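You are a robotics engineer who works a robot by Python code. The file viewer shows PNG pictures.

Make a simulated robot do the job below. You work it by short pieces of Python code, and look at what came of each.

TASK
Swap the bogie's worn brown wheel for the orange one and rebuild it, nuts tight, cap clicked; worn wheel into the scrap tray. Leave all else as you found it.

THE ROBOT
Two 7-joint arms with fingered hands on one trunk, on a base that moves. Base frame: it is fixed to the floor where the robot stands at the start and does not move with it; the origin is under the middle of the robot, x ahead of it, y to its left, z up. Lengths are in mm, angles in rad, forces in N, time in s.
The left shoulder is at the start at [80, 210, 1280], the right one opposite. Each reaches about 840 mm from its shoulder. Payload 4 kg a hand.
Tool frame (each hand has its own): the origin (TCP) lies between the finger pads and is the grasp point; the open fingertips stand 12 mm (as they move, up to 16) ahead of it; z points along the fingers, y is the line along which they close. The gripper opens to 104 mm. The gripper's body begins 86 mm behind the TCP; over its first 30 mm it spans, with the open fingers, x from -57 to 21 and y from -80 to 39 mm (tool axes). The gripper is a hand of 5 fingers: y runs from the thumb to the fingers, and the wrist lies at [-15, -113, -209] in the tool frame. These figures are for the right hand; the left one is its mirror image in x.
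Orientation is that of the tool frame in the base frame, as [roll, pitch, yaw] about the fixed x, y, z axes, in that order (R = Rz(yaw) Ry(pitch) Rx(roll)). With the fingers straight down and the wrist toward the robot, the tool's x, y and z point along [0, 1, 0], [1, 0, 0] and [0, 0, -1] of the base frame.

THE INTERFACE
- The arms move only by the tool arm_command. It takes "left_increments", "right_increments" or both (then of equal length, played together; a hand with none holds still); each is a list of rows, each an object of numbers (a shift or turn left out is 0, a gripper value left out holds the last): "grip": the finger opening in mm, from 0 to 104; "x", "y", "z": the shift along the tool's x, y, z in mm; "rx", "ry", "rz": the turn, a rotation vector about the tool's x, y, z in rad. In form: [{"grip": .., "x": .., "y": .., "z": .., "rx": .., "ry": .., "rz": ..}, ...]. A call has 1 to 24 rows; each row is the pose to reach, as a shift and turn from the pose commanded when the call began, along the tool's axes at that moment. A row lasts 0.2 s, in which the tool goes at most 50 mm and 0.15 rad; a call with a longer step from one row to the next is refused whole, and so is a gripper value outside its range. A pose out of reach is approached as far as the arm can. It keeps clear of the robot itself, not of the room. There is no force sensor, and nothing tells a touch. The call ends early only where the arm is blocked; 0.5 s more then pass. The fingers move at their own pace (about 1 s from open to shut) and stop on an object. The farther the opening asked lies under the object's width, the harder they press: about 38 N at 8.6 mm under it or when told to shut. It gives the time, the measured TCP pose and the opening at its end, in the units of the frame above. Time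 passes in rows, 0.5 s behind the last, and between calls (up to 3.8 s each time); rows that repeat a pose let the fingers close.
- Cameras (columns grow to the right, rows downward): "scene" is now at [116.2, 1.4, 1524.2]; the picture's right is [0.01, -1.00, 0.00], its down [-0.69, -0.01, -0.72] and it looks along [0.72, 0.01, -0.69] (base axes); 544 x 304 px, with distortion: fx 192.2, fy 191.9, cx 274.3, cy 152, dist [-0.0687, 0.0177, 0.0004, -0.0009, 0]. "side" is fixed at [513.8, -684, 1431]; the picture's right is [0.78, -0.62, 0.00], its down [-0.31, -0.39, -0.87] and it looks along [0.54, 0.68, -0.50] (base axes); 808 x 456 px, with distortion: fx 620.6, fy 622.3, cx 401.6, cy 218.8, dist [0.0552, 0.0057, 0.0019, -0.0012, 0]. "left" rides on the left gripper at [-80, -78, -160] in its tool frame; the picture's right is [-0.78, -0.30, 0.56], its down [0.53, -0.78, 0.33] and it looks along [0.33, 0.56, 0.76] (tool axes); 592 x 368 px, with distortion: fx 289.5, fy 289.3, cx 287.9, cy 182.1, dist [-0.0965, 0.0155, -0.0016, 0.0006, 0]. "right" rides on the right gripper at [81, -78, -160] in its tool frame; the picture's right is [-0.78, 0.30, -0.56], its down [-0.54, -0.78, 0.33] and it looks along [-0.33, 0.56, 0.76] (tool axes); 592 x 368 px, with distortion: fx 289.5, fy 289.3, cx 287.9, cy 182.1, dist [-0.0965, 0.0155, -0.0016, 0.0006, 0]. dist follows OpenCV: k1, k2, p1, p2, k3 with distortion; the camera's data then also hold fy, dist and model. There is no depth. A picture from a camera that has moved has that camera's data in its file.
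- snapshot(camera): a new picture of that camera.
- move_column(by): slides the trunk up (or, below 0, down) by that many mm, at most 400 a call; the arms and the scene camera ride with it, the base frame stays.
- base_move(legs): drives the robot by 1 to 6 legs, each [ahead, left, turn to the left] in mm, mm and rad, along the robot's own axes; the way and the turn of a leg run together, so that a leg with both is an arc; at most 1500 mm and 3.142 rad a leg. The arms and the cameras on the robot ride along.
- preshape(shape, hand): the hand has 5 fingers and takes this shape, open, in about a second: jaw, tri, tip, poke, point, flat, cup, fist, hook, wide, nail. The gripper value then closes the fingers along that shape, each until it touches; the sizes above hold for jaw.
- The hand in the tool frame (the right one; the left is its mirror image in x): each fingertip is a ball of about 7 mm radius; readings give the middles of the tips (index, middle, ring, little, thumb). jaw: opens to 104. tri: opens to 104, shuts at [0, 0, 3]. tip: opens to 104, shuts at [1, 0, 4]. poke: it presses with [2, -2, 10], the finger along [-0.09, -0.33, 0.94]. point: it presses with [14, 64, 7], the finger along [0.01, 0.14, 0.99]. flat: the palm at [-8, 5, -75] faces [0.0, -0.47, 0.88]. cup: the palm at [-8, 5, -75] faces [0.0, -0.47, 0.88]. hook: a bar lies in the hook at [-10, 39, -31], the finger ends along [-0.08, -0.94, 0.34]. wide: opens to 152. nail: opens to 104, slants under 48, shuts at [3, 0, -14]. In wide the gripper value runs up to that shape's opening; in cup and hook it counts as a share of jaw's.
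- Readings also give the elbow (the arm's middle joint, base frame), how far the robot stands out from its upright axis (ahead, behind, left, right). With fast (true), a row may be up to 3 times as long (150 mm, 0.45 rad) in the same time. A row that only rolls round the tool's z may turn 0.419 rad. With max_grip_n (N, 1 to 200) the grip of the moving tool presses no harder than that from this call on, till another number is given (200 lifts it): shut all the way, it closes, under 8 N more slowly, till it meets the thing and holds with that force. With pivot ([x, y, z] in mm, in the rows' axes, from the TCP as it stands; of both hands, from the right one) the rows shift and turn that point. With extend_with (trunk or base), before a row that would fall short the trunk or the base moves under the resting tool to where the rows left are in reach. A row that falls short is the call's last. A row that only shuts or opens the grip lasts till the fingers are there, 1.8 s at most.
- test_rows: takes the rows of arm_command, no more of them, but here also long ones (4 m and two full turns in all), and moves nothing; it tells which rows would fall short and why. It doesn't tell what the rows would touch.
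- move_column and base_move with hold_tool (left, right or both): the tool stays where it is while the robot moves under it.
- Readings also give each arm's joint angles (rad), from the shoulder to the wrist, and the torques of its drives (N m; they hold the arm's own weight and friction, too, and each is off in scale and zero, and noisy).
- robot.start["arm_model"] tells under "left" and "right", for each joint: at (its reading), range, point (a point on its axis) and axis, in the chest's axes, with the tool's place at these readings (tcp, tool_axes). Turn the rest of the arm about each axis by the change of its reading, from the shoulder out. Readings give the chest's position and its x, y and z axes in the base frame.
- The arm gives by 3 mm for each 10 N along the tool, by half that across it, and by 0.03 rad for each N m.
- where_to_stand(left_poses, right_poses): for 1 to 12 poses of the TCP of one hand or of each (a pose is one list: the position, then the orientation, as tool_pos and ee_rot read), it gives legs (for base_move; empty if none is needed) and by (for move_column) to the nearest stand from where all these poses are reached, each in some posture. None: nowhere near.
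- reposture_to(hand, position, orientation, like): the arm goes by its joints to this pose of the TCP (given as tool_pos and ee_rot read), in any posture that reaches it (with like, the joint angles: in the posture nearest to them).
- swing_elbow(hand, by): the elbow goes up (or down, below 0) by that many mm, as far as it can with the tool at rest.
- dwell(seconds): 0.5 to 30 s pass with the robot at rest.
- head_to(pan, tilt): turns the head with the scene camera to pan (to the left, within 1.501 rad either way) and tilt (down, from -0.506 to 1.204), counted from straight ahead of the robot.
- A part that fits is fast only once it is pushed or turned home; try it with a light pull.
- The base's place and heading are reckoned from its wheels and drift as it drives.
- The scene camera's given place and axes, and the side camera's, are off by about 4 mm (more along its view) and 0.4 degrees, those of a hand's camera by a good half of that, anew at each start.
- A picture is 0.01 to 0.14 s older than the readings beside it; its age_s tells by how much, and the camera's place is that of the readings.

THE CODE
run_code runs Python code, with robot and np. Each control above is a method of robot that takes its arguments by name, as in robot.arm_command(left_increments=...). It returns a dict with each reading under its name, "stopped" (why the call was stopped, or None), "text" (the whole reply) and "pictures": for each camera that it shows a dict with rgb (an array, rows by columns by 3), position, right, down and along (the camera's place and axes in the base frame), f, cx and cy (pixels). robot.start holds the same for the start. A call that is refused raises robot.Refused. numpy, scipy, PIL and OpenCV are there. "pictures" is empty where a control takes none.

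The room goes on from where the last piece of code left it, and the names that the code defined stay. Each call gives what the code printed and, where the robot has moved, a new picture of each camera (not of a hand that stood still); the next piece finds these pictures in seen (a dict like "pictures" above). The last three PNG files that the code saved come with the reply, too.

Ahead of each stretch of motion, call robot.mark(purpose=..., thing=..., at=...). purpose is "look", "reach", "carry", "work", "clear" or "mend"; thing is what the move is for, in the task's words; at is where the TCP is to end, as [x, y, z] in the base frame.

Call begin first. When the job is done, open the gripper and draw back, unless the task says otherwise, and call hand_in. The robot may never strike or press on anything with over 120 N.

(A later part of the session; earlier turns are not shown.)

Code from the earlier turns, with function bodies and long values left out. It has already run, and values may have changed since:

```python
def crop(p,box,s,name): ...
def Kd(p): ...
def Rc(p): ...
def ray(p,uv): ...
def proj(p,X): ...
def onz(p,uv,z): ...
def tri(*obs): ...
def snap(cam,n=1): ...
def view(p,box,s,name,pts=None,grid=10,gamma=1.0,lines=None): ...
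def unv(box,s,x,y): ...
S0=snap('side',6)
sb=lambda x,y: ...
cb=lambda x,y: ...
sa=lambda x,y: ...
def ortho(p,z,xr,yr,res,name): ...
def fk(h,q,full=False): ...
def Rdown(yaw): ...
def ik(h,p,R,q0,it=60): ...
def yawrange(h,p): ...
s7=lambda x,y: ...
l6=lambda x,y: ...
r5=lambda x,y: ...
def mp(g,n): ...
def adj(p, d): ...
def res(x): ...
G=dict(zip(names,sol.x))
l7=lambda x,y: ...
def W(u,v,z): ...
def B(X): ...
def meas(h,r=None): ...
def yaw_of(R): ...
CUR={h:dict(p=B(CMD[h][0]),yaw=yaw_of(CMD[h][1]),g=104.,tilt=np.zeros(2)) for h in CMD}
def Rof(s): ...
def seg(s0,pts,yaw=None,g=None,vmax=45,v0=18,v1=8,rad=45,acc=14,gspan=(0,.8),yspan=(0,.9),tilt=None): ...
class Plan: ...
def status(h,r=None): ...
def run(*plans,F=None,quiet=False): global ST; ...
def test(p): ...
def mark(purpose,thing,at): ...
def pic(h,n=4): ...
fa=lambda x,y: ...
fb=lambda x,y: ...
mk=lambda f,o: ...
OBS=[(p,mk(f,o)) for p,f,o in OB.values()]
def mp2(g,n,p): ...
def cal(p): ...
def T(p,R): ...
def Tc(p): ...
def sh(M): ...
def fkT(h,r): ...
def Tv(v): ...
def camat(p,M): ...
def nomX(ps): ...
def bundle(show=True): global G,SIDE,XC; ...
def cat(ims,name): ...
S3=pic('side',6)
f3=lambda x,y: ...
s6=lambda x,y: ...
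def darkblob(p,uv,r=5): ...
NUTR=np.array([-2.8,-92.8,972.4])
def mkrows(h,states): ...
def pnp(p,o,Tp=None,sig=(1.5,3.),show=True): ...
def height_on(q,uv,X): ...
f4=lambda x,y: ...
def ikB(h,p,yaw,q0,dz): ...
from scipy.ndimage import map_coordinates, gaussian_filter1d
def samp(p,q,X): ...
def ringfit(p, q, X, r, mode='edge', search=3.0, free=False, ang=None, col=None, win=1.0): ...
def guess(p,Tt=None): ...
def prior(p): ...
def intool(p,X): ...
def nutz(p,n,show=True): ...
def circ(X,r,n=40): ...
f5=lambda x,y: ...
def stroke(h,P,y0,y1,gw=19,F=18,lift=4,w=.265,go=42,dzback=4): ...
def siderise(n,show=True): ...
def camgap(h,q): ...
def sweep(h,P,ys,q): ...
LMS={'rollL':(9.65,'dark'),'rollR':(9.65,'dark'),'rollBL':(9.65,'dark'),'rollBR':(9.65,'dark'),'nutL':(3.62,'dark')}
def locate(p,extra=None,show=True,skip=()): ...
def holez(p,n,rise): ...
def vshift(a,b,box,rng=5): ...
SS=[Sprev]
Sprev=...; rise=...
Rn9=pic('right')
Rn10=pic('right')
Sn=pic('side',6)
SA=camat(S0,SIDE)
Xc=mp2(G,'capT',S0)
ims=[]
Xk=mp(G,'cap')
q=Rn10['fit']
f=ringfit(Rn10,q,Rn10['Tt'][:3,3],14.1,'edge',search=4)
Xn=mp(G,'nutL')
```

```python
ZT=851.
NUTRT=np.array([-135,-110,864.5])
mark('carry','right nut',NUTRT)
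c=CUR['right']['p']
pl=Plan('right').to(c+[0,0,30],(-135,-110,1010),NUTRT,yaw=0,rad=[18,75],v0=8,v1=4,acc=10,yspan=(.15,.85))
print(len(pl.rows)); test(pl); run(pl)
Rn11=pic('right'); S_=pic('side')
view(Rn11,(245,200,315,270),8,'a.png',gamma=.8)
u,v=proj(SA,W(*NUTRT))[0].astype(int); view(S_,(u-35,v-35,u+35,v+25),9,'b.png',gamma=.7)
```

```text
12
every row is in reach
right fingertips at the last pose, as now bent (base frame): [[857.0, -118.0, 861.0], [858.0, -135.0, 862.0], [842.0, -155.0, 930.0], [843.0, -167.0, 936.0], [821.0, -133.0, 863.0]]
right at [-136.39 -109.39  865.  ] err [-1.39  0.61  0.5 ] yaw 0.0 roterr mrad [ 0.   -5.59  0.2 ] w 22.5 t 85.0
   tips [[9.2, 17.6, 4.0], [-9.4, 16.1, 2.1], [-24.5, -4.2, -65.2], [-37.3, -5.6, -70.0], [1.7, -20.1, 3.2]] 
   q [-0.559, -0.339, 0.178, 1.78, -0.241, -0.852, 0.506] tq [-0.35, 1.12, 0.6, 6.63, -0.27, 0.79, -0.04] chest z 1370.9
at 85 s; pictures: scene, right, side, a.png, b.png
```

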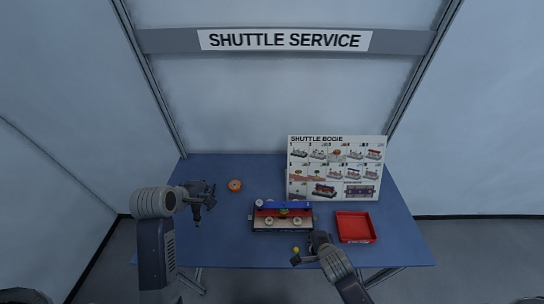

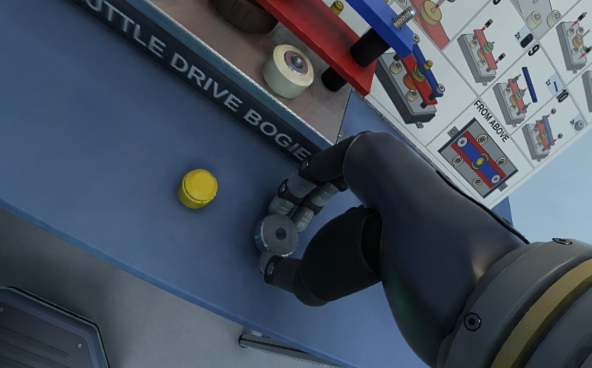

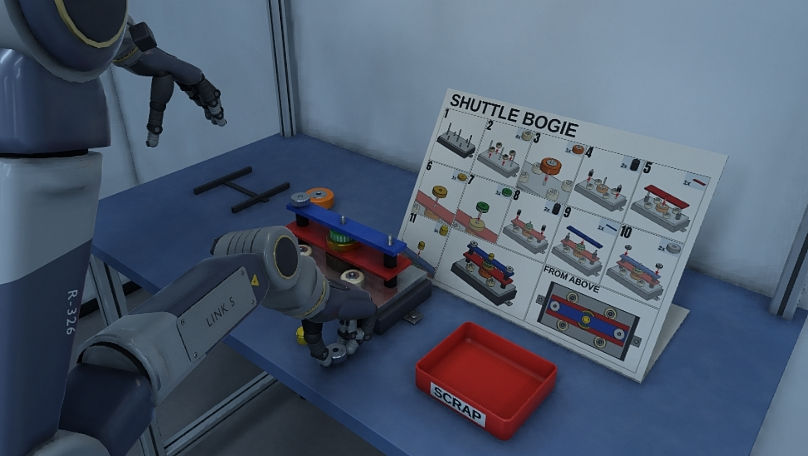

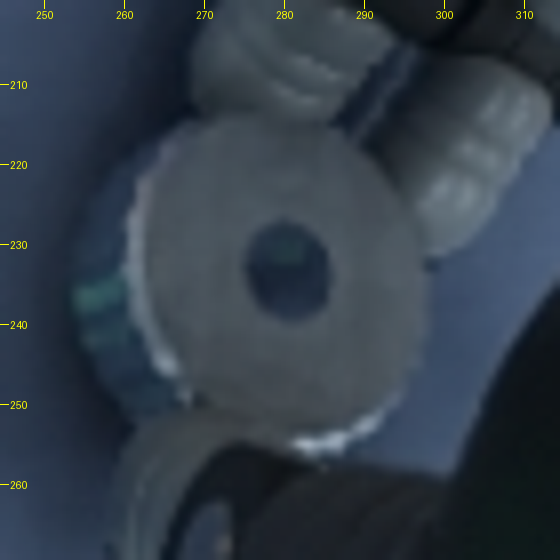

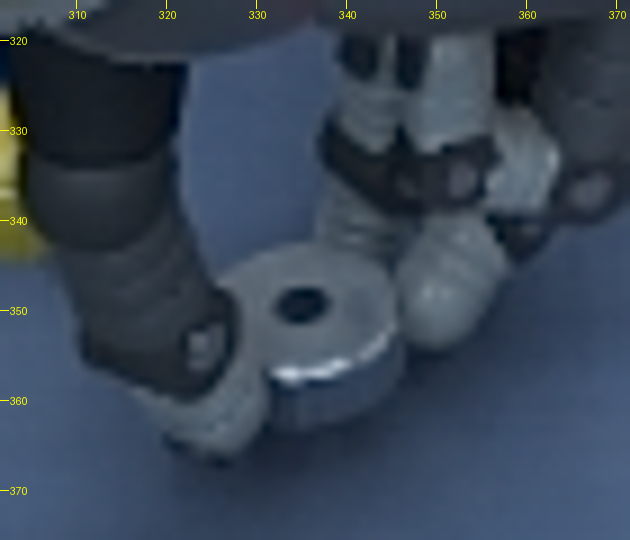

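```python
print('nut top held',B(tri((guess(Rn11,prior(Rn11)),(280.5,233.3)),(SA,(334.9,349.3)))[0]))
PARKR=np.array([-115,-225,955])
mark('clear','right nut',PARKR)
run(Plan('right').grip(44),quiet=True); Rn12=pic('right'); S_=pic('side')
run(Plan('right').to(NUTRT+[0,0,70],PARKR,rad=45,v0=12),quiet=True)
NUTL=np.array([-3.9,91.2,972.8])
mark('reach','left nut',NUTL+[0,0,26])
ST=robot.preshape(shape='tri',hand='left')
pl=Plan('left').to(NUTL+[0,0,55],NUTL+[0,0,26],yaw=-1.1,g=48,rad=40)
test(pl); run(pl,F=25); L2=pic('left'); locate(L2)
cat([view(Rn11,(245,200,315,270),8,None,gamma=.8),view(Rn12,(245,200,315,270),8,None,gamma=.8)],'a.png')
print('post in tool',intool(L2,mp(G,'nutL')),camgap('left',ST['left_joint angles']))
```

```text
nut top held [-136.26 -106.93  867.17]
every row is in reach
left fingertips at the last pose, as now bent (base frame): [[955.0, 45.0, 997.0], [969.0, 55.0, 996.0], [939.0, 117.0, 1051.0], [946.0, 124.0, 1056.0], [887.0, 140.0, 998.0]]
left at [ -7.25  91.64 999.1 ] err [-3.35  0.44  0.3 ] yaw -1.1 roterr mrad [3.2  1.63 0.2 ] w 47.1 t 92.8
   tips [[-8.5, 30.9, 3.6], [8.6, 30.2, 3.5], [24.5, -6.5, -55.0], [37.1, -8.3, -61.9], [-0.2, -32.3, 3.3]] 
   q [0.084, 0.433, -0.26, 1.503, 0.604, -1.494, -0.829] tq [0.22, 9.26, 0.97, 5.38, 0.57, 0.44, -0.02] chest z 1368.7
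pnp tool at [ -7.69  89.87 999.71] res px {'rollL': [-0.1, -0.1], 'rollR': [-0.3, -0.3], 'nutL': [0.3, 0.1]}
post in tool [ 4.58 -0.25 24.18] (91.7, 66.4)
at 93 s; pictures: scene, right, left, side, a.png
```

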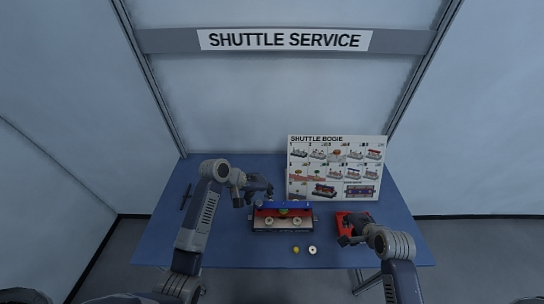

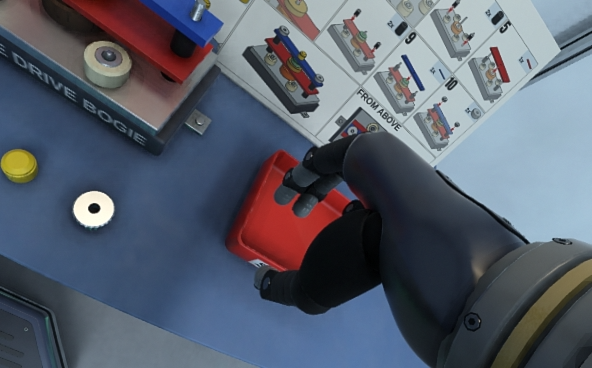

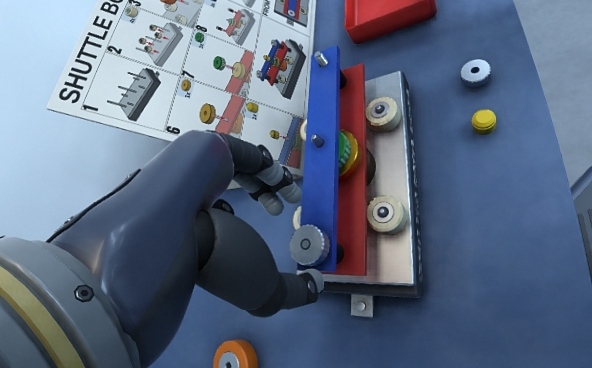

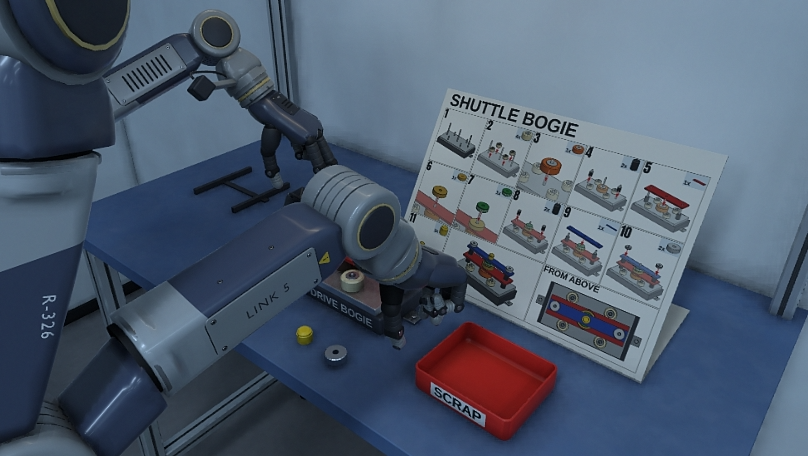

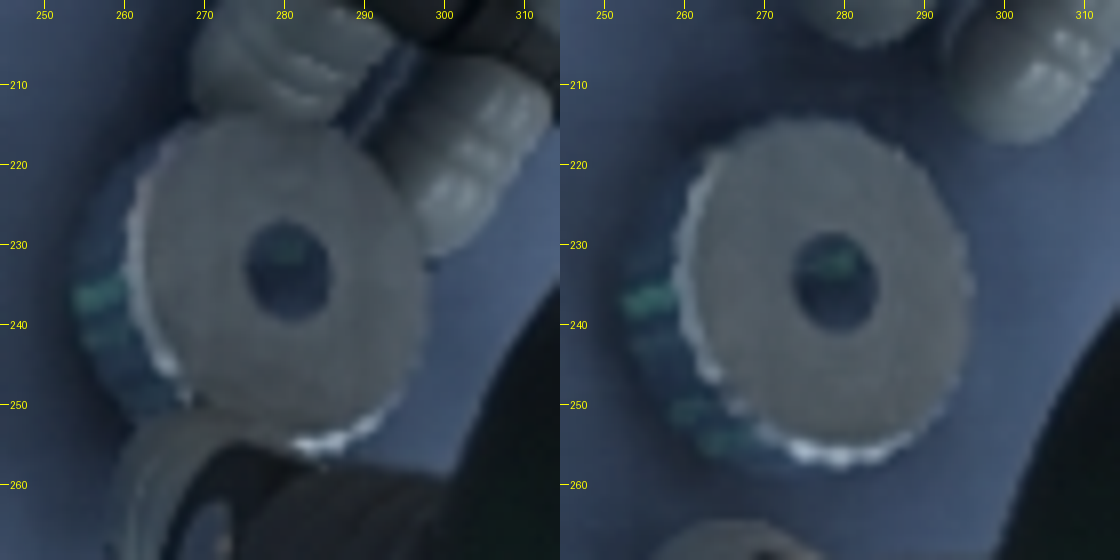

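```python
view(L2,(235,150,435,330),6,'a.png',gamma=.8)
view(L2,(290,35,510,175),6,'b.png',gamma=.8)
```

```text
at 93 s; pictures: a.png, b.png
```

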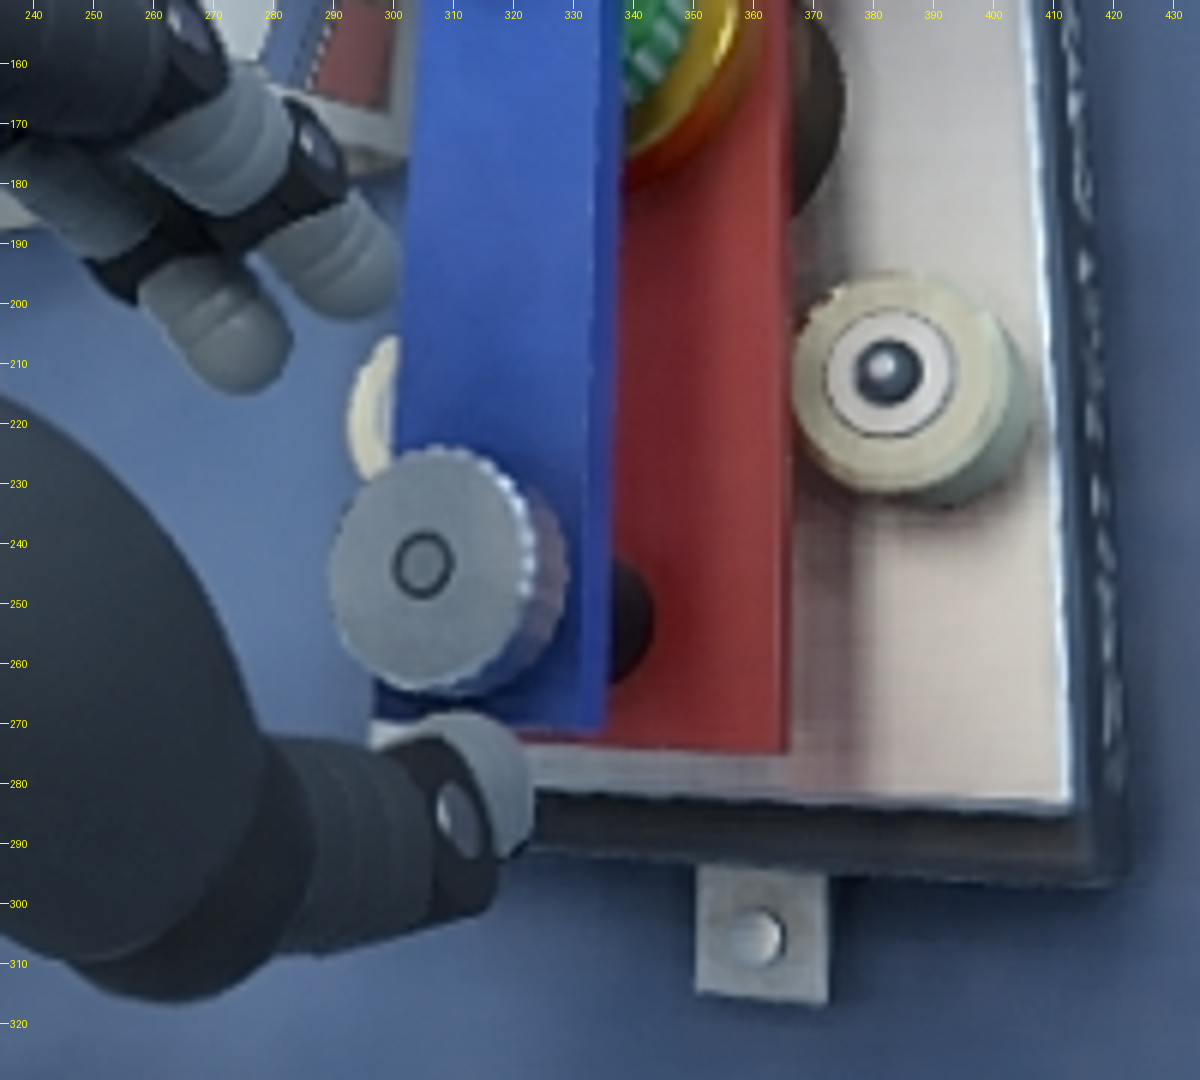

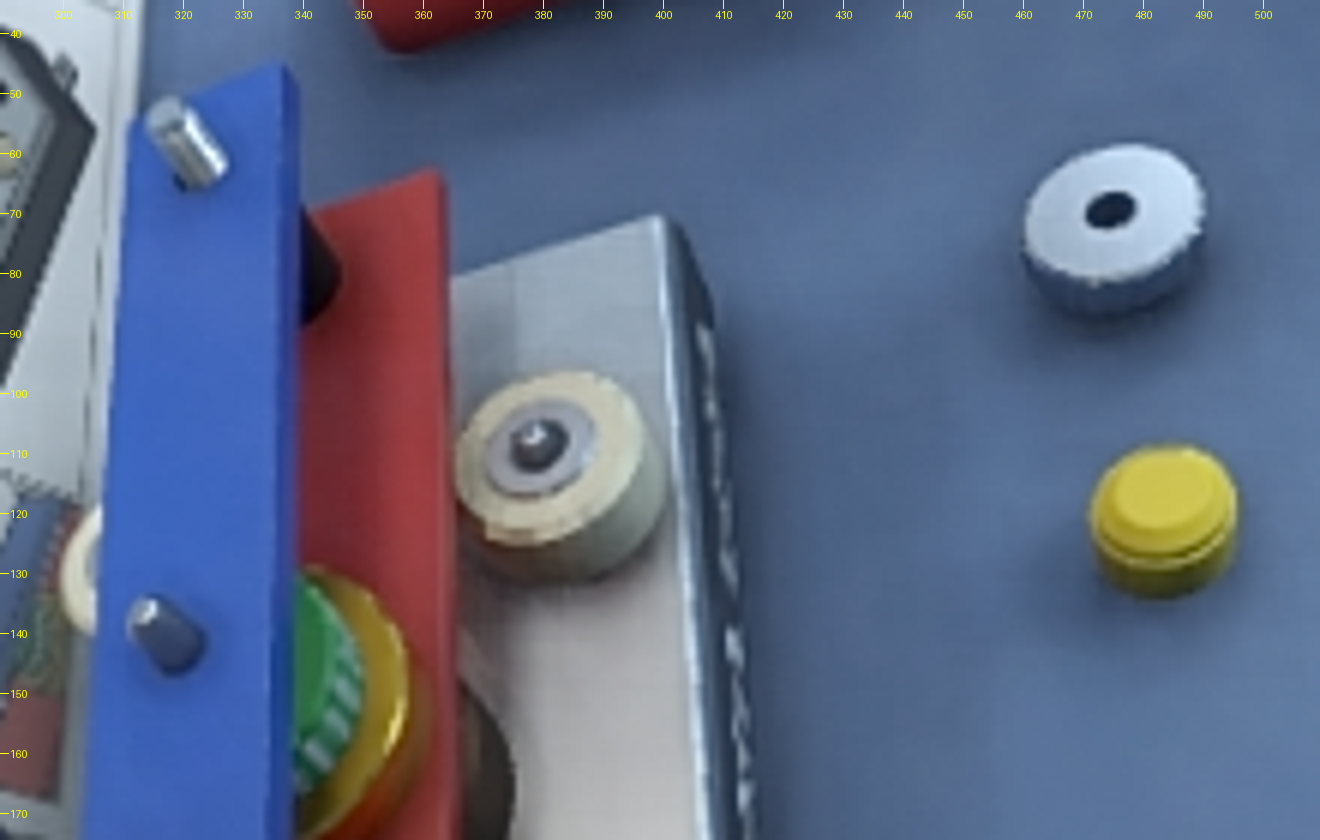

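```python
ga=lambda x,y:unv((235,150),6,x,y); gb=lambda x,y:unv((290,35),6,x,y)
o={**mk(ga,dict(tabL=(757,937),pFL=(1071,804),rFL=(778,753),bFL=(590,730),tip0=(352,272),tip1=(243,348),tip4=(477,769))),**mk(gb,dict(pFR=(660,215),rFR=(435,168),bFR=(278,61),bBR=(130,122),capT=(1167,486),nutR=(165,110))),**L2['lm']}
o['orange']=darkblob(L2,(229,365),3) if False else None; o.pop('orange')
OBS.append((L2,o))
# pictures of the right hand with automatic landmarks
for p in (Rn10,):
    o=dict(p['lm']); o['orange']=darkblob(p,(308,64),3); OBS.append((p,o))
bundle()
for p,o in OBS[1:]: print(p['hand'],B(p['Tt'][:3,3]),'prior',B(prior(p)[:3,3]))
print('post in tool',intool(L2,mp(G,'nutL')),B(mp(G,'nutL')),B(mp(G,'nutR')))
```

```text
x=946.24±0.2 y=6.69±0.2 yaw=0.22±0.0 a=92.01±0.2 zn=975.81±0.6 zc=980.59±0.6 ru=39.94±0.1 rv=53.89±0.1 zr=912.67±0.6 bl=109.95±0.2 bw=15.24±0.1 zb=960.50±0.6 rl=109.85±0.2 rw=27.60±0.1 zred=925.36±0.6 pl=113.96±0.2 pw=58.89±0.1 zp=891.24±0.7 tv=136.90±0.3 zt=856.75±0.8 capTu=-132.14±0.3 capTv=-46.72±0.3 capTz=868.39±0.7 orangeu=156.42±1.0 orangev=222.78±0.8 orangez=874.11±1.3
centre in B [-3.26  0.81  0.  ] yaw rel mrad -1.233167446868938 1.7014579155151996
[[-1.27 -4.97  4.85 -2.67 -4.21 -4.34]
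 [-1.86  0.3  -2.92  3.26  5.77  5.56]
 [ 0.41 -0.4  -4.07 -2.27  0.07  0.16]]
[{'rFR': (0.2, -0.8), 'capT': (-0.8, 0.2)}, {}, {}, {'bBL': (-1.2, -0.1), 'tip0': (-0.6, 1.2), 'tip4': (0.5, 2.4)}, {'tip1': (1.9, -1.4)}, {}, {'pFR': (1.0, 0.2), 'bFR': (1.6, -1.4), 'capT': (0.2, 0.9)}, {}, {}, {}, {'bFL': (-0.8, -0.1), 'tip0': (-0.5, -1.0), 'tip1': (0.1, -1.0), 'tip4': (-0.5, 3.0), 'bFR': (1.8, -0.2)}, {}]
left [ -70.59  264.12 1063.51] prior [ -70.34  263.79 1063.34]
right [ -94.48 -159.11 1022.57] prior [ -94.44 -159.31 1022.82]
right [  -2.43    0.07 1007.87] prior [  -1.96   -0.86 1007.98]
right [  -1.36  -91.83 1002.23] prior [  -1.37  -91.91 1001.6 ]
right [-134.4   -51.17  863.1 ] prior [-134.68  -50.95  862.85]
right [ -2.01 -92.07 974.93] prior [ -0.8  -92.53 975.54]
right [ -7.49 -83.85 972.97] prior [ -9.54 -83.63 972.94]
right [ -4.45 -91.3  996.84] prior [ -4.8  -90.57 996.47]
right [ -4.08 -92.18 996.81] prior [ -4.16 -91.51 997.28]
left [ -7.93  90.81 999.05] prior [ -7.55  91.8  999.24]
right [ -5.   -92.28 989.78] prior [ -4.58 -93.1  989.6 ]
post in tool [ 5.17  0.47 23.24] [ -3.15  92.82 975.81] [ -3.37 -91.2  975.81]
at 93 s; pictures: none, as the robot has not moved
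```

```python
ch=np.array(ST['chest position']); CA=np.array(ST['chest axes']).T
q=sweep('left',NUTL,np.arange(-1.4,2.01,.1),np.array(ST['left_joint angles']))
print(); q=sweep('left',NUTL,np.arange(1.8,-1.41,-.1),q)
```

```text
-1.4: gap (73.6, 86.0) j6 -1.54 j7 -1.16 elbow [-292.33  260.78 1099.55]
-1.2: gap (87.0, 72.4) j6 -1.45 j7 -0.98 elbow [-312.12  257.44 1090.5 ]
-1.0: gap (98.9, 55.1) j6 -1.38 j7 -0.78 elbow [-330.53  253.67 1083.57]
-0.8: gap (107.9, 34.3) j6 -1.30 j7 -0.56 elbow [-346.51  249.99 1078.66]
-0.6: gap (112.7, 10.9) j6 -1.25 j7 -0.32 elbow [-358.93  246.73 1075.52]
-0.4: gap (112.4, -13.6) j6 -1.23 j7 -0.06 elbow [-366.68  243.86 1073.86]
-0.2: gap (107.0, -37.1) j6 -1.24 j7 0.21 elbow [-368.99  240.89 1073.41]
0.0: gap (97.6, -57.5) j6 -1.29 j7 0.48 elbow [-365.68  237.02 1074.09]
0.2: gap (86.9, -72.7) j6 -1.38 j7 0.72 elbow [-357.41  231.4  1076.02]
0.4: gap (78.2, -81.9) j6 -1.48 j7 0.95 elbow [-345.45  223.48 1079.43]
0.6: gap (74.5, -85.3) j6 -1.60 j7 1.16 elbow [-331.35  213.17 1084.52]
0.8: gap (76.1, -83.9) j6 -1.70 j7 1.35 elbow [-316.5   200.78 1091.38]
1.0: gap (81.3, -78.8) j6 -1.80 j7 1.53 elbow [-301.86  186.93 1100.02]
1.2: gap (87.9, -71.4) j6 -1.89 j7 1.70 elbow [-287.83  172.38 1110.36]
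1.4: gap (94.5, -62.3) j6 -1.95 j7 1.87 elbow [-274.41  157.94 1122.38]
1.6: gap (97.3, -57.9) j6 -1.97 j7 1.98 elbow [-273.53  125.19 1136.68]
1.8: gap (100.3, -52.6) j6 -1.97 j7 2.12 elbow [-267.18   97.77 1157.23]
2.0: gap (104.2, -44.2) j6 -1.97 j7 2.28 elbow [-254.27   80.9  1180.69]

1.8: gap (97.9, -56.9) j6 -1.93 j7 2.09 elbow [-273.11   84.31 1162.56]
1.6: gap (90.7, -67.7) j6 -1.88 j7 1.90 elbow [-291.17   91.95 1145.13]
1.4: gap (83.6, -76.4) j6 -1.82 j7 1.72 elbow [-308.11  103.03 1129.08]
1.2: gap (77.2, -82.8) j6 -1.75 j7 1.54 elbow [-323.75  116.72 1114.87]
1.0: gap (73.0, -86.6) j6 -1.67 j7 1.37 elbow [-338.04  132.08 1102.77]
0.8: gap (72.1, -87.3) j6 -1.59 j7 1.19 elbow [-350.92  148.11 1092.94]
0.6: gap (75.5, -84.4) j6 -1.49 j7 1.01 elbow [-362.28  163.69 1085.37]
0.4: gap (82.9, -77.2) j6 -1.40 j7 0.81 elbow [-371.85  177.69 1079.96]
0.2: gap (92.8, -64.9) j6 -1.32 j7 0.58 elbow [-379.07  189.04 1076.45]
-0.0: gap (102.8, -47.5) j6 -1.26 j7 0.34 elbow [-383.13  196.95 1074.52]
-0.2: gap (110.4, -25.4) j6 -1.23 j7 0.07 elbow [-383.12  201.19 1073.91]
-0.4: gap (113.2, -0.2) j6 -1.24 j7 -0.21 elbow [-378.33  202.19 1074.49]
-0.6: gap (110.3, 25.7) j6 -1.28 j7 -0.47 elbow [-368.61  200.98 1076.35]
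-0.8: gap (101.6, 49.9) j6 -1.36 j7 -0.72 elbow [-354.5   198.83 1079.72]
-1.0: gap (88.6, 70.5) j6 -1.46 j7 -0.94 elbow [-337.11  196.92 1084.8 ]
-1.2: gap (73.2, 86.3) j6 -1.55 j7 -1.14 elbow [-317.76  195.99 1091.65]
-1.4: gap (57.7, 97.3) j6 -1.65 j7 -1.33 elbow [-297.61  196.28 1100.24]
at 93 s; pictures: none, as the robot has not moved
```

```python
NUTL=np.array([0.3,92.9,973.0])
mark('reach','left nut',NUTL)
run(Plan('left').to(NUTL+[0,0,12],NUTL,g=42,vmax=14,v0=12,v1=6,rad=8).grip(17),F=28)
L3=pic('left'); locate(L3); print('post in tool',intool(L3,mp(G,'nutL')))
mark('work','left nut',NUTL)
run(Plan('left').turn(-.9,w=.1).turn(1.3,w=.245))
L4=pic('left'); locate(L4); print('post in tool',intool(L4,mp(G,'nutL')))
cat([view(L3,(260,200,330,270),8,None,gamma=.8),view(L4,(260,200,330,270),8,None,gamma=.8)],'a.png')
```

```text
left at [ -0.95  95.57 973.7 ] err [-1.25  2.67  0.7 ] yaw -1.1 roterr mrad [2.29 3.41 0.2 ] w 22.0 t 94.8
   tips [[-8.8, 19.2, 2.5], [7.5, 16.7, 2.7], [24.4, -7.2, -59.3], [35.9, -7.4, -66.0], [0.2, -17.2, 1.9]] 
   q [0.087, 0.415, -0.257, 1.429, 0.607, -1.424, -0.885] tq [-1.16, 10.19, 0.42, 5.74, 1.19, 0.59, 0.1] chest z 1369.2
pnp tool at [ -3.53  94.52 973.22] res px {'rollL': [0.0, -0.2], 'rollR': [-0.5, -0.2], 'nutL': [0.5, 0.3]}
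post in tool [-0.43  1.68 -2.59]
left at [ -2.84  90.76 974.2 ] err [-3.14 -2.14  1.2 ] yaw 1.3 roterr mrad [ 2.87  4.39 -0.8 ] w 22.2 t 97.7
   tips [[-8.3, 17.9, 2.7], [9.6, 17.0, 2.5], [24.9, -4.5, -66.2], [37.6, -6.6, -69.9], [2.2, -18.2, 2.5]] 
   q [-0.513, 0.639, -0.138, 1.096, -0.557, -1.925, 1.775] tq [0.47, 13.99, 0.35, 5.55, -1.32, 0.71, 0.25] chest z 1369.9
pnp tool at [ -2.77  91.33 973.65] res px {'rollL': [-0.1, -0.0], 'rollBL': [-0.1, -0.3], 'nutL': [0.2, 0.2]}
post in tool [ 0.78  1.35 -2.16]
at 98 s; pictures: scene, left, side, a.png
```

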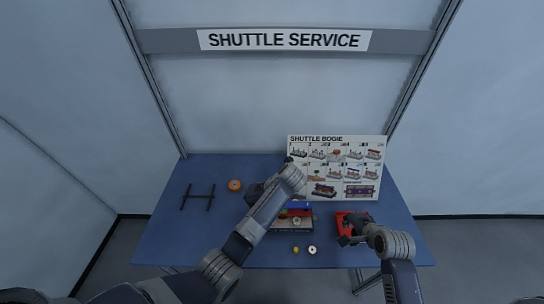

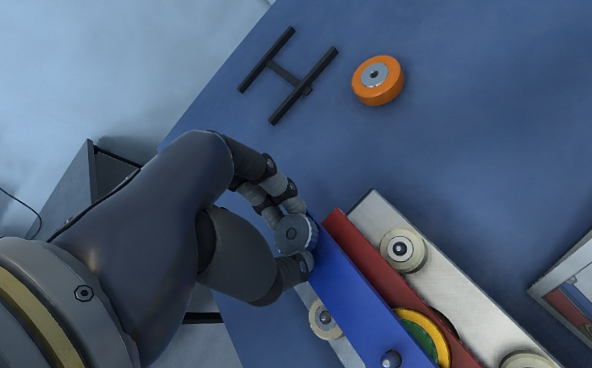

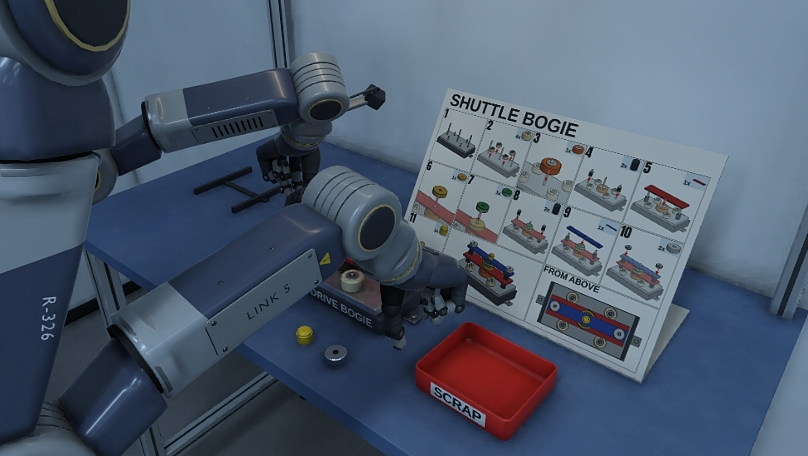

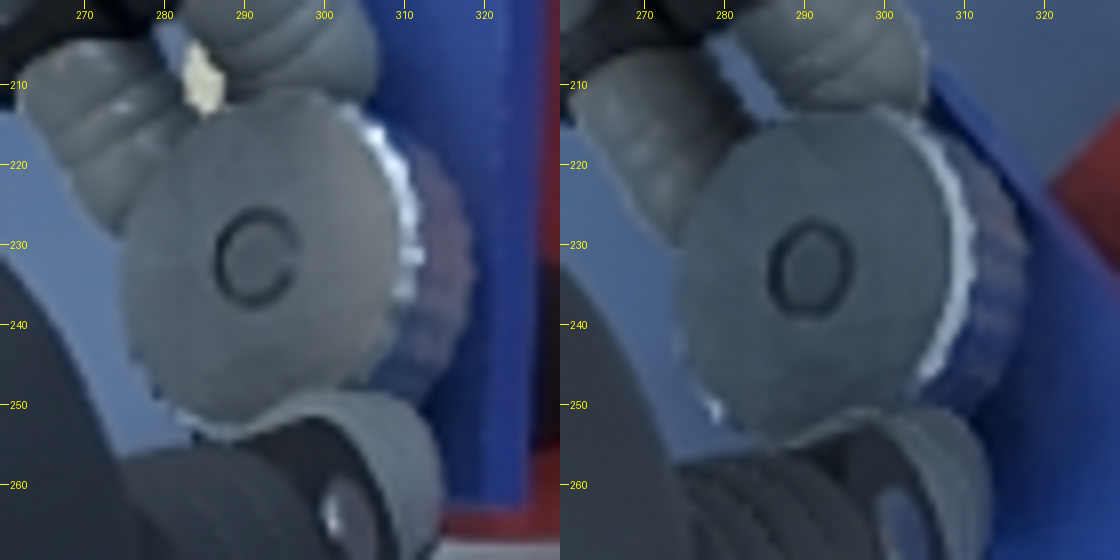

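```python
def stroke(h,P,y0,y1,gw=19,F=18,lift=0,w=.26,go=42,dzback=0,quiet=True):
    a=Plan(h).grip(go); s=np.sign(y0-a.last['yaw'])
    a.rows.append(dict(a.last,p=np.array(P,float)+[0,0,dzback],yaw=a.last['yaw']+s*.14))
    if dzback:
        a.turn(y0-s*.14,w=.4); a.rows.append(dict(a.last,p=np.array(P,float),yaw=y0))
    else: a.turn(y0,w=.4)
    a.wait(1)
    a.grip(gw).turn(y0-s*.13,w=.14).turn(y1,w=w)
    if lift: a.dz(lift,v=abs(lift))
    assert len(a.rows)<=24,len(a.rows)
    run(a,F=F,quiet=quiet)
turned=2.4
for y1 in (1.45,1.55,1.6):
    stroke('left',NUTL+[0,0,turned*.239],-1.1,y1,dzback=1.5 if turned<3 else 0,quiet=False); turned+=y1+1.1
    print(turned,camgap('left',ST['left_joint angles']))
L5=pic('left'); locate(L5,skip=('nutL',)); holez(L5,'nutL',2.5)
cat([view(L4,(260,200,330,270),8,None,gamma=.8),view(L5,(260,200,330,270),8,None,gamma=.8)],'a.png')
```

```text
left at [ -3.24  92.18 974.8 ] err [-3.54 -0.72  1.23] yaw 1.45 roterr mrad [ 4.32 -2.53  3.39] w 22.5 t 104.4
   tips [[-8.8, 17.4, 3.7], [9.6, 17.0, 2.5], [24.9, -4.5, -66.2], [37.2, -6.2, -70.5], [1.0, -18.8, 2.0]] 
   q [-0.539, 0.691, -0.079, 1.012, -0.565, -1.967, 1.902] tq [0.34, 13.78, -0.06, 5.3, -1.23, 0.83, 0.26] chest z 1368.7
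4.949999999999999 (95.9, -60.3)
left at [ -3.62  91.86 975.2 ] err [-3.92 -1.04  1.02] yaw 1.55 roterr mrad [ 8.49 -5.17  1.41] w 22.9 t 111.1
   tips [[-8.3, 18.6, 3.1], [9.2, 16.9, 2.8], [24.8, -4.1, -64.6], [36.8, -6.4, -69.6], [2.2, -17.3, 1.2]] 
   q [-0.541, 0.726, -0.068, 0.953, -0.55, -1.998, 1.997] tq [0.59, 14.49, 0.09, 5.2, -1.38, 0.71, 0.25] chest z 1369.2
7.6 (99.3, -54.5)
left at [ -2.72  93.6  976.6 ] err [-3.02  0.7   1.78] yaw 1.6 roterr mrad [11.69 -3.7  -7.59] w 21.9 t 117.7
   tips [[-7.8, 17.3, 3.7], [9.2, 16.9, 2.8], [24.8, -4.8, -64.9], [36.2, -5.0, -70.8], [1.8, -19.2, 3.6]] 
   q [-0.532, 0.747, -0.075, 0.923, -0.531, -2.016, 2.035] tq [0.76, 14.55, -0.1, 5.45, -1.24, 0.85, 0.29] chest z 1368.6
10.3 (100.9, -51.4)
pnp tool at [ -2.54  92.64 976.83] res px {'rollBL': [0.1, -0.0]}
hole top rise 1.96 side res px [-0.21  0.57] frac 0.56 nut top in tool [ 0.6   0.2  -0.94]
at 118 s; pictures: scene, left, side, a.png
```

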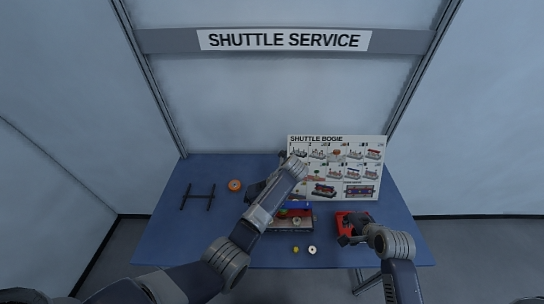

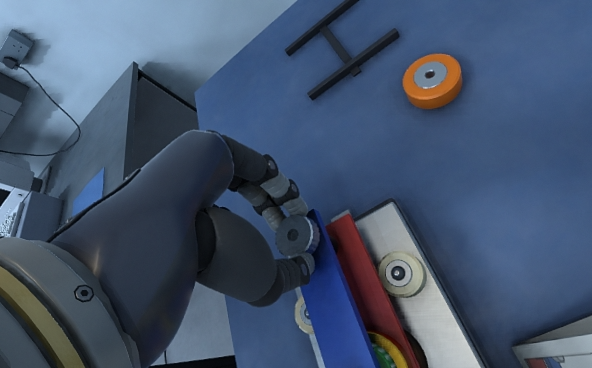

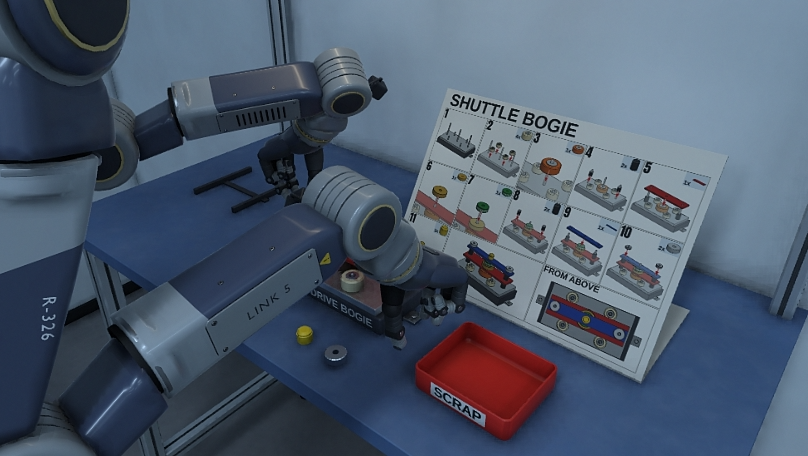

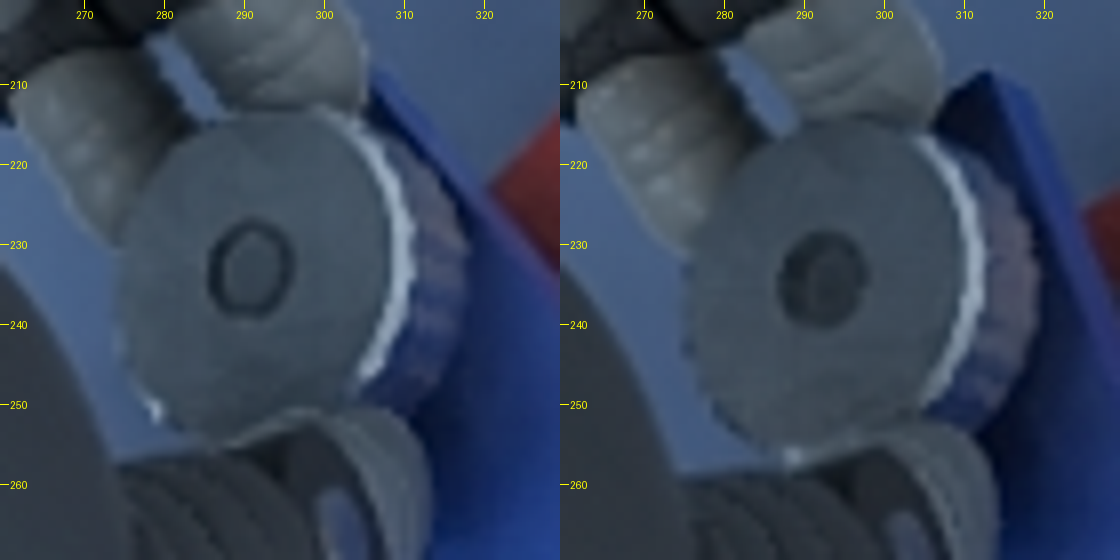

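```python
for k in range(5):
    stroke('left',NUTL+[0,0,turned*.239-.3],-1.25,1.45,lift=4 if k==4 else 0,quiet=k<4); turned+=2.7
print(turned)
L6=pic('left'); locate(L6,skip=('nutL',)); holez(L6,'nutL',7)
cat([view(L5,(260,200,330,270),8,None,gamma=.8),view(L6,(260,200,330,270),8,None,gamma=.8)],'a.png')
```

```text
left at [ -2.83  92.19 979.8 ] err [-3.13 -0.71 -1.94] yaw 1.45 roterr mrad [ 0.28 -1.04 -0.61] w 21.8 t 150.2
   tips [[-8.1, 18.9, 4.4], [9.7, 16.7, 2.6], [25.2, -4.1, -66.7], [37.2, -4.9, -70.7], [0.6, -19.2, 3.9]] 
   q [-0.515, 0.693, -0.124, 1.028, -0.534, -1.988, 1.904] tq [1.14, 16.36, -0.53, 7.21, -1.92, 0.88, 0.28] chest z 1369.9
23.799999999999997
pnp tool at [ -2.69  92.61 979.39] res px {'rollL': [0.3, 0.1], 'rollBL': [-0.2, -0.1]}
hole top rise 4.26 side res px [-0.2   0.55] frac 0.67 nut top in tool [ 0.48  0.16 -0.69]
at 150 s; pictures: scene, left, side, a.png
```

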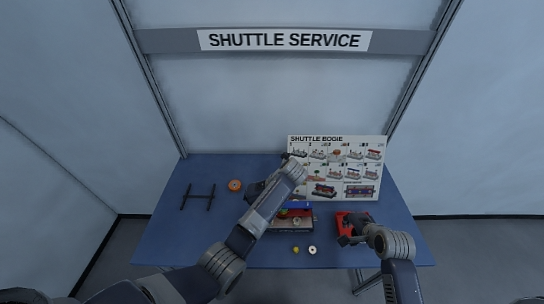

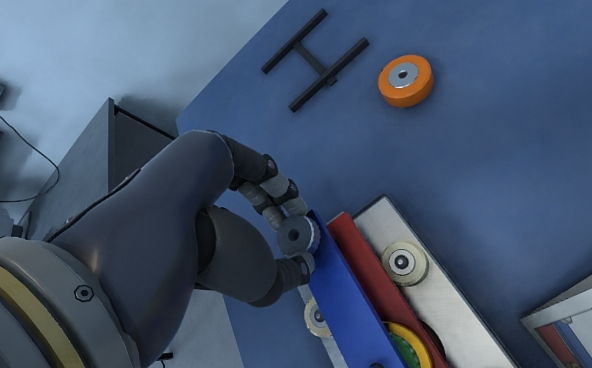

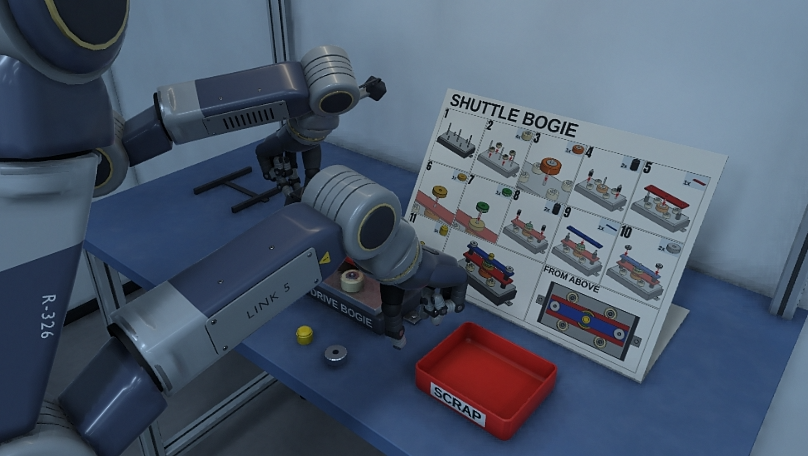

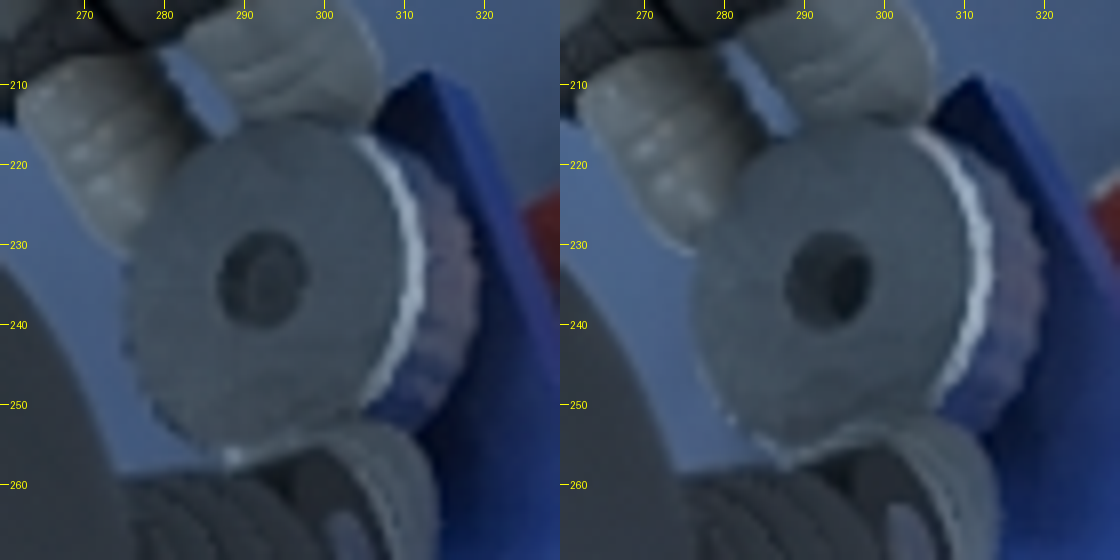

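```python
stroke('left',NUTL+[0,0,5.0],-1.25,1.45,lift=4,quiet=False); turned+=2.7
L7=pic('left'); locate(L7,skip=('nutL',)); holez(L7,'nutL',7)
cat([view(L6,(260,200,330,270),8,None,gamma=.8),view(L7,(260,200,330,270),8,None,gamma=.8)],'a.png')
```

```text
left at [ -3.73  92.29 982.1 ] err [-4.03 -0.61  0.1 ] yaw 1.45 roterr mrad [-0.71 -0.92  3.39] w 22.1 t 157.4
   tips [[-9.5, 19.0, 4.0], [9.7, 16.7, 2.6], [25.2, -4.1, -66.7], [37.2, -4.9, -70.7], [0.3, -18.7, 2.9]] 
   q [-0.51, 0.698, -0.129, 1.03, -0.525, -1.993, 1.904] tq [0.89, 15.56, -0.07, 5.78, -1.55, 0.85, 0.2] chest z 1369.9
pnp tool at [ -2.89  92.02 981.9 ] res px {'rollBL': [0.0, -0.1]}
hole top rise 5.91 side res px [-0.28  0.78] frac 0.44 nut top in tool [0.35 0.77 0.18]
at 157 s; pictures: scene, side, a.png
```

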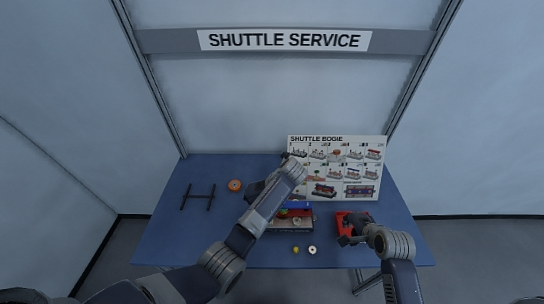

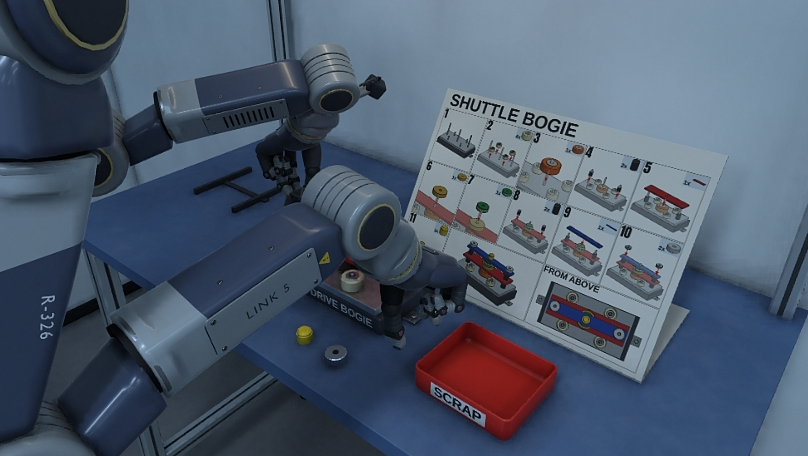

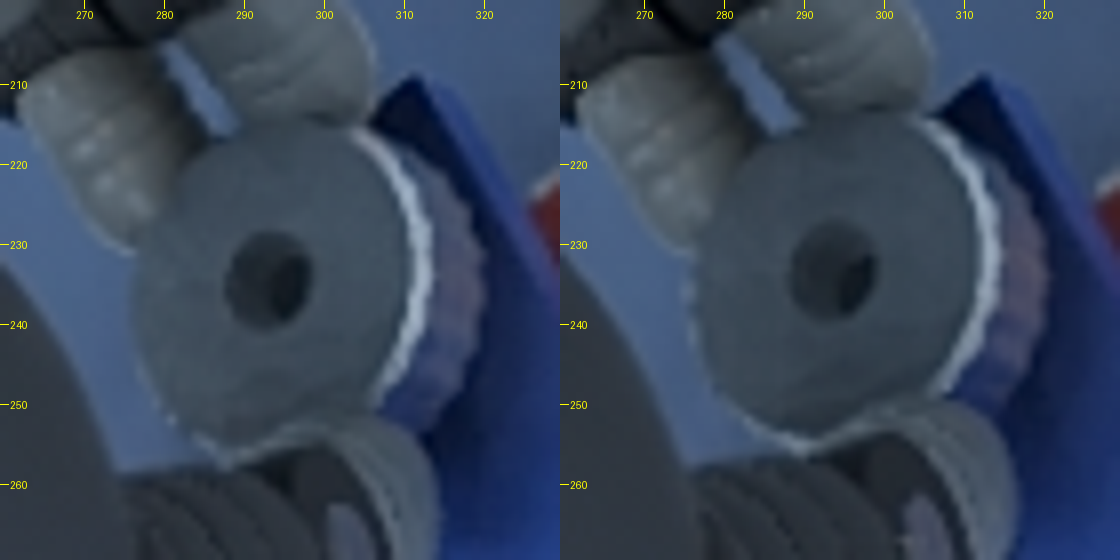

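```python
run(Plan('left').dz(5,v=2.5),F=14)
L8=pic('left'); locate(L8,skip=('nutL',)); holez(L8,'nutL',9)
cat([view(L7,(260,200,330,270),8,None,gamma=.8),view(L8,(260,200,330,270),8,None,gamma=.8)],'a.png')
```

```text
left at [ -2.73  92.17 987.  ] err [-3.03 -0.73  0.  ] yaw 1.45 roterr mrad [-0.71 -0.92  3.39] w 22.9 t 158.3
   tips [[-7.9, 19.6, 4.2], [10.3, 15.9, 3.0], [25.2, -4.1, -66.7], [37.2, -4.9, -70.7], [-1.0, -19.5, 2.8]] 
   q [-0.508, 0.702, -0.131, 1.038, -0.529, -2.005, 1.897] tq [0.75, 14.99, -0.11, 5.98, -1.45, 0.43, 0.18] chest z 1369.9
pnp tool at [ -2.19  92.   986.39] res px {'rollL': [0.2, 0.1], 'rollBL': [-0.1, -0.1]}
hole top rise 8.77 side res px [-0.92  2.63] frac 0.65 nut top in tool [1.05 0.71 1.8 ]
at 158 s; pictures: scene, left, side, a.png
```

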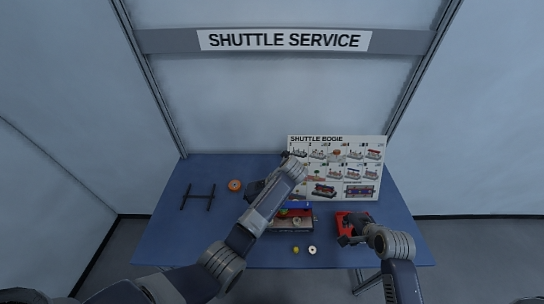

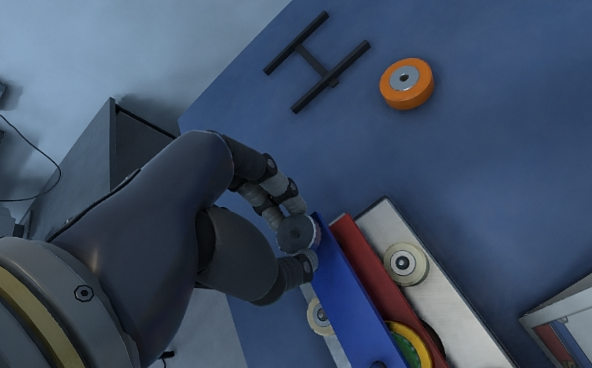

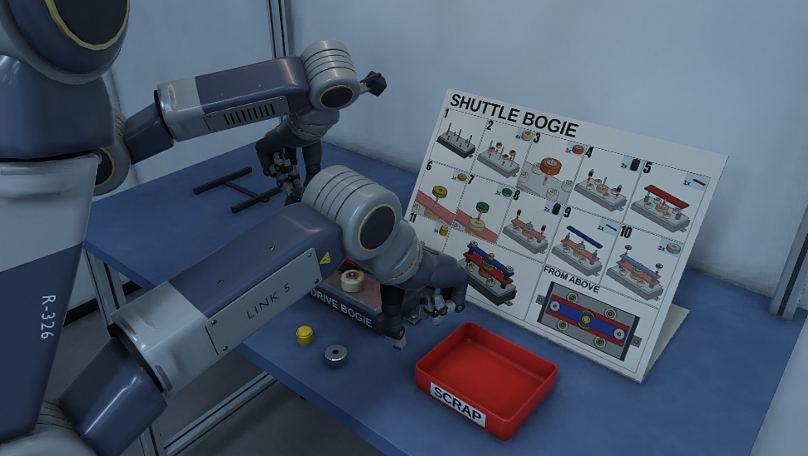

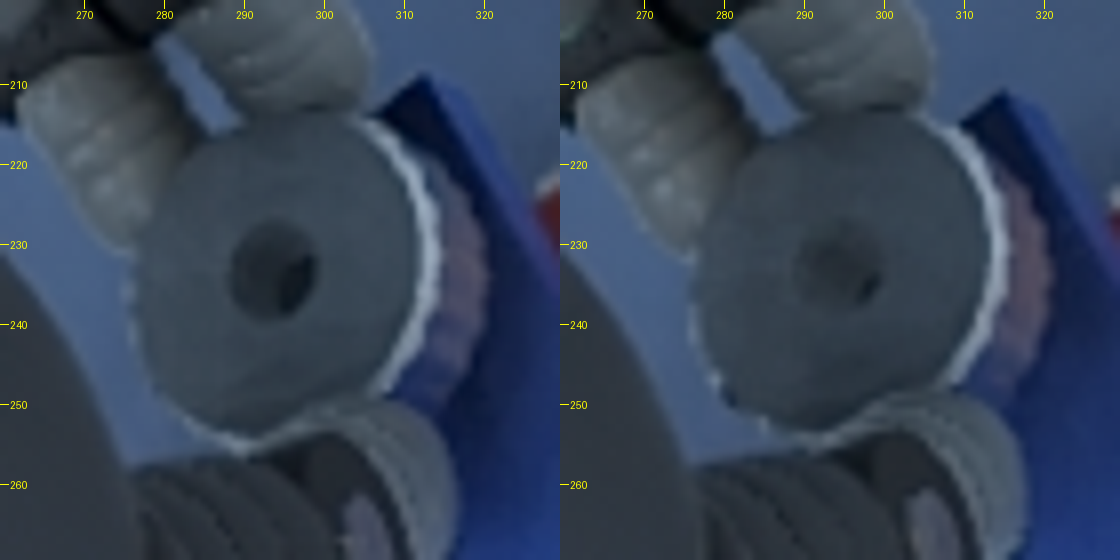

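```python
LMS.pop('nutL')
NUTLT=np.array([-130,70,864.0])
mark('carry','left nut',NUTLT)
c=CUR['left']['p']
pl=Plan('left').to(c+[0,0,28],(-130,70,1012),NUTLT,yaw=0,rad=[16,75],v0=6,v1=4,acc=8,vmax=38,yspan=(.12,.9))
print(len(pl.rows)); test(pl); run(pl,F=10)
L9=pic('left'); view(L9,(260,200,330,270),8,'a.png',gamma=.8)
```

```text
14
every row is in reach
left fingertips at the last pose, as now bent (base frame): [[826.0, 43.0, 861.0], [819.0, 60.0, 862.0], [797.0, 70.0, 931.0], [793.0, 82.0, 936.0], [788.0, 42.0, 862.0]]
left at [-131.53   70.21  864.6 ] err [-1.53  0.21  0.6 ] yaw 0.0 roterr mrad [ 4.    3.59 -0.79] w 24.0 t 161.5
   tips [[-9.0, 19.4, 3.8], [8.7, 16.5, 3.7], [25.2, -4.1, -66.7], [37.2, -4.9, -70.7], [-1.0, -19.5, 2.8]] 
   q [-0.546, -0.143, -0.148, 1.639, -0.492, -1.031, 0.85] tq [-0.18, 4.57, -0.33, 6.53, -0.73, 0.64, 0.04] chest z 1370.4
at 161 s; pictures: scene, left, side, a.png
```

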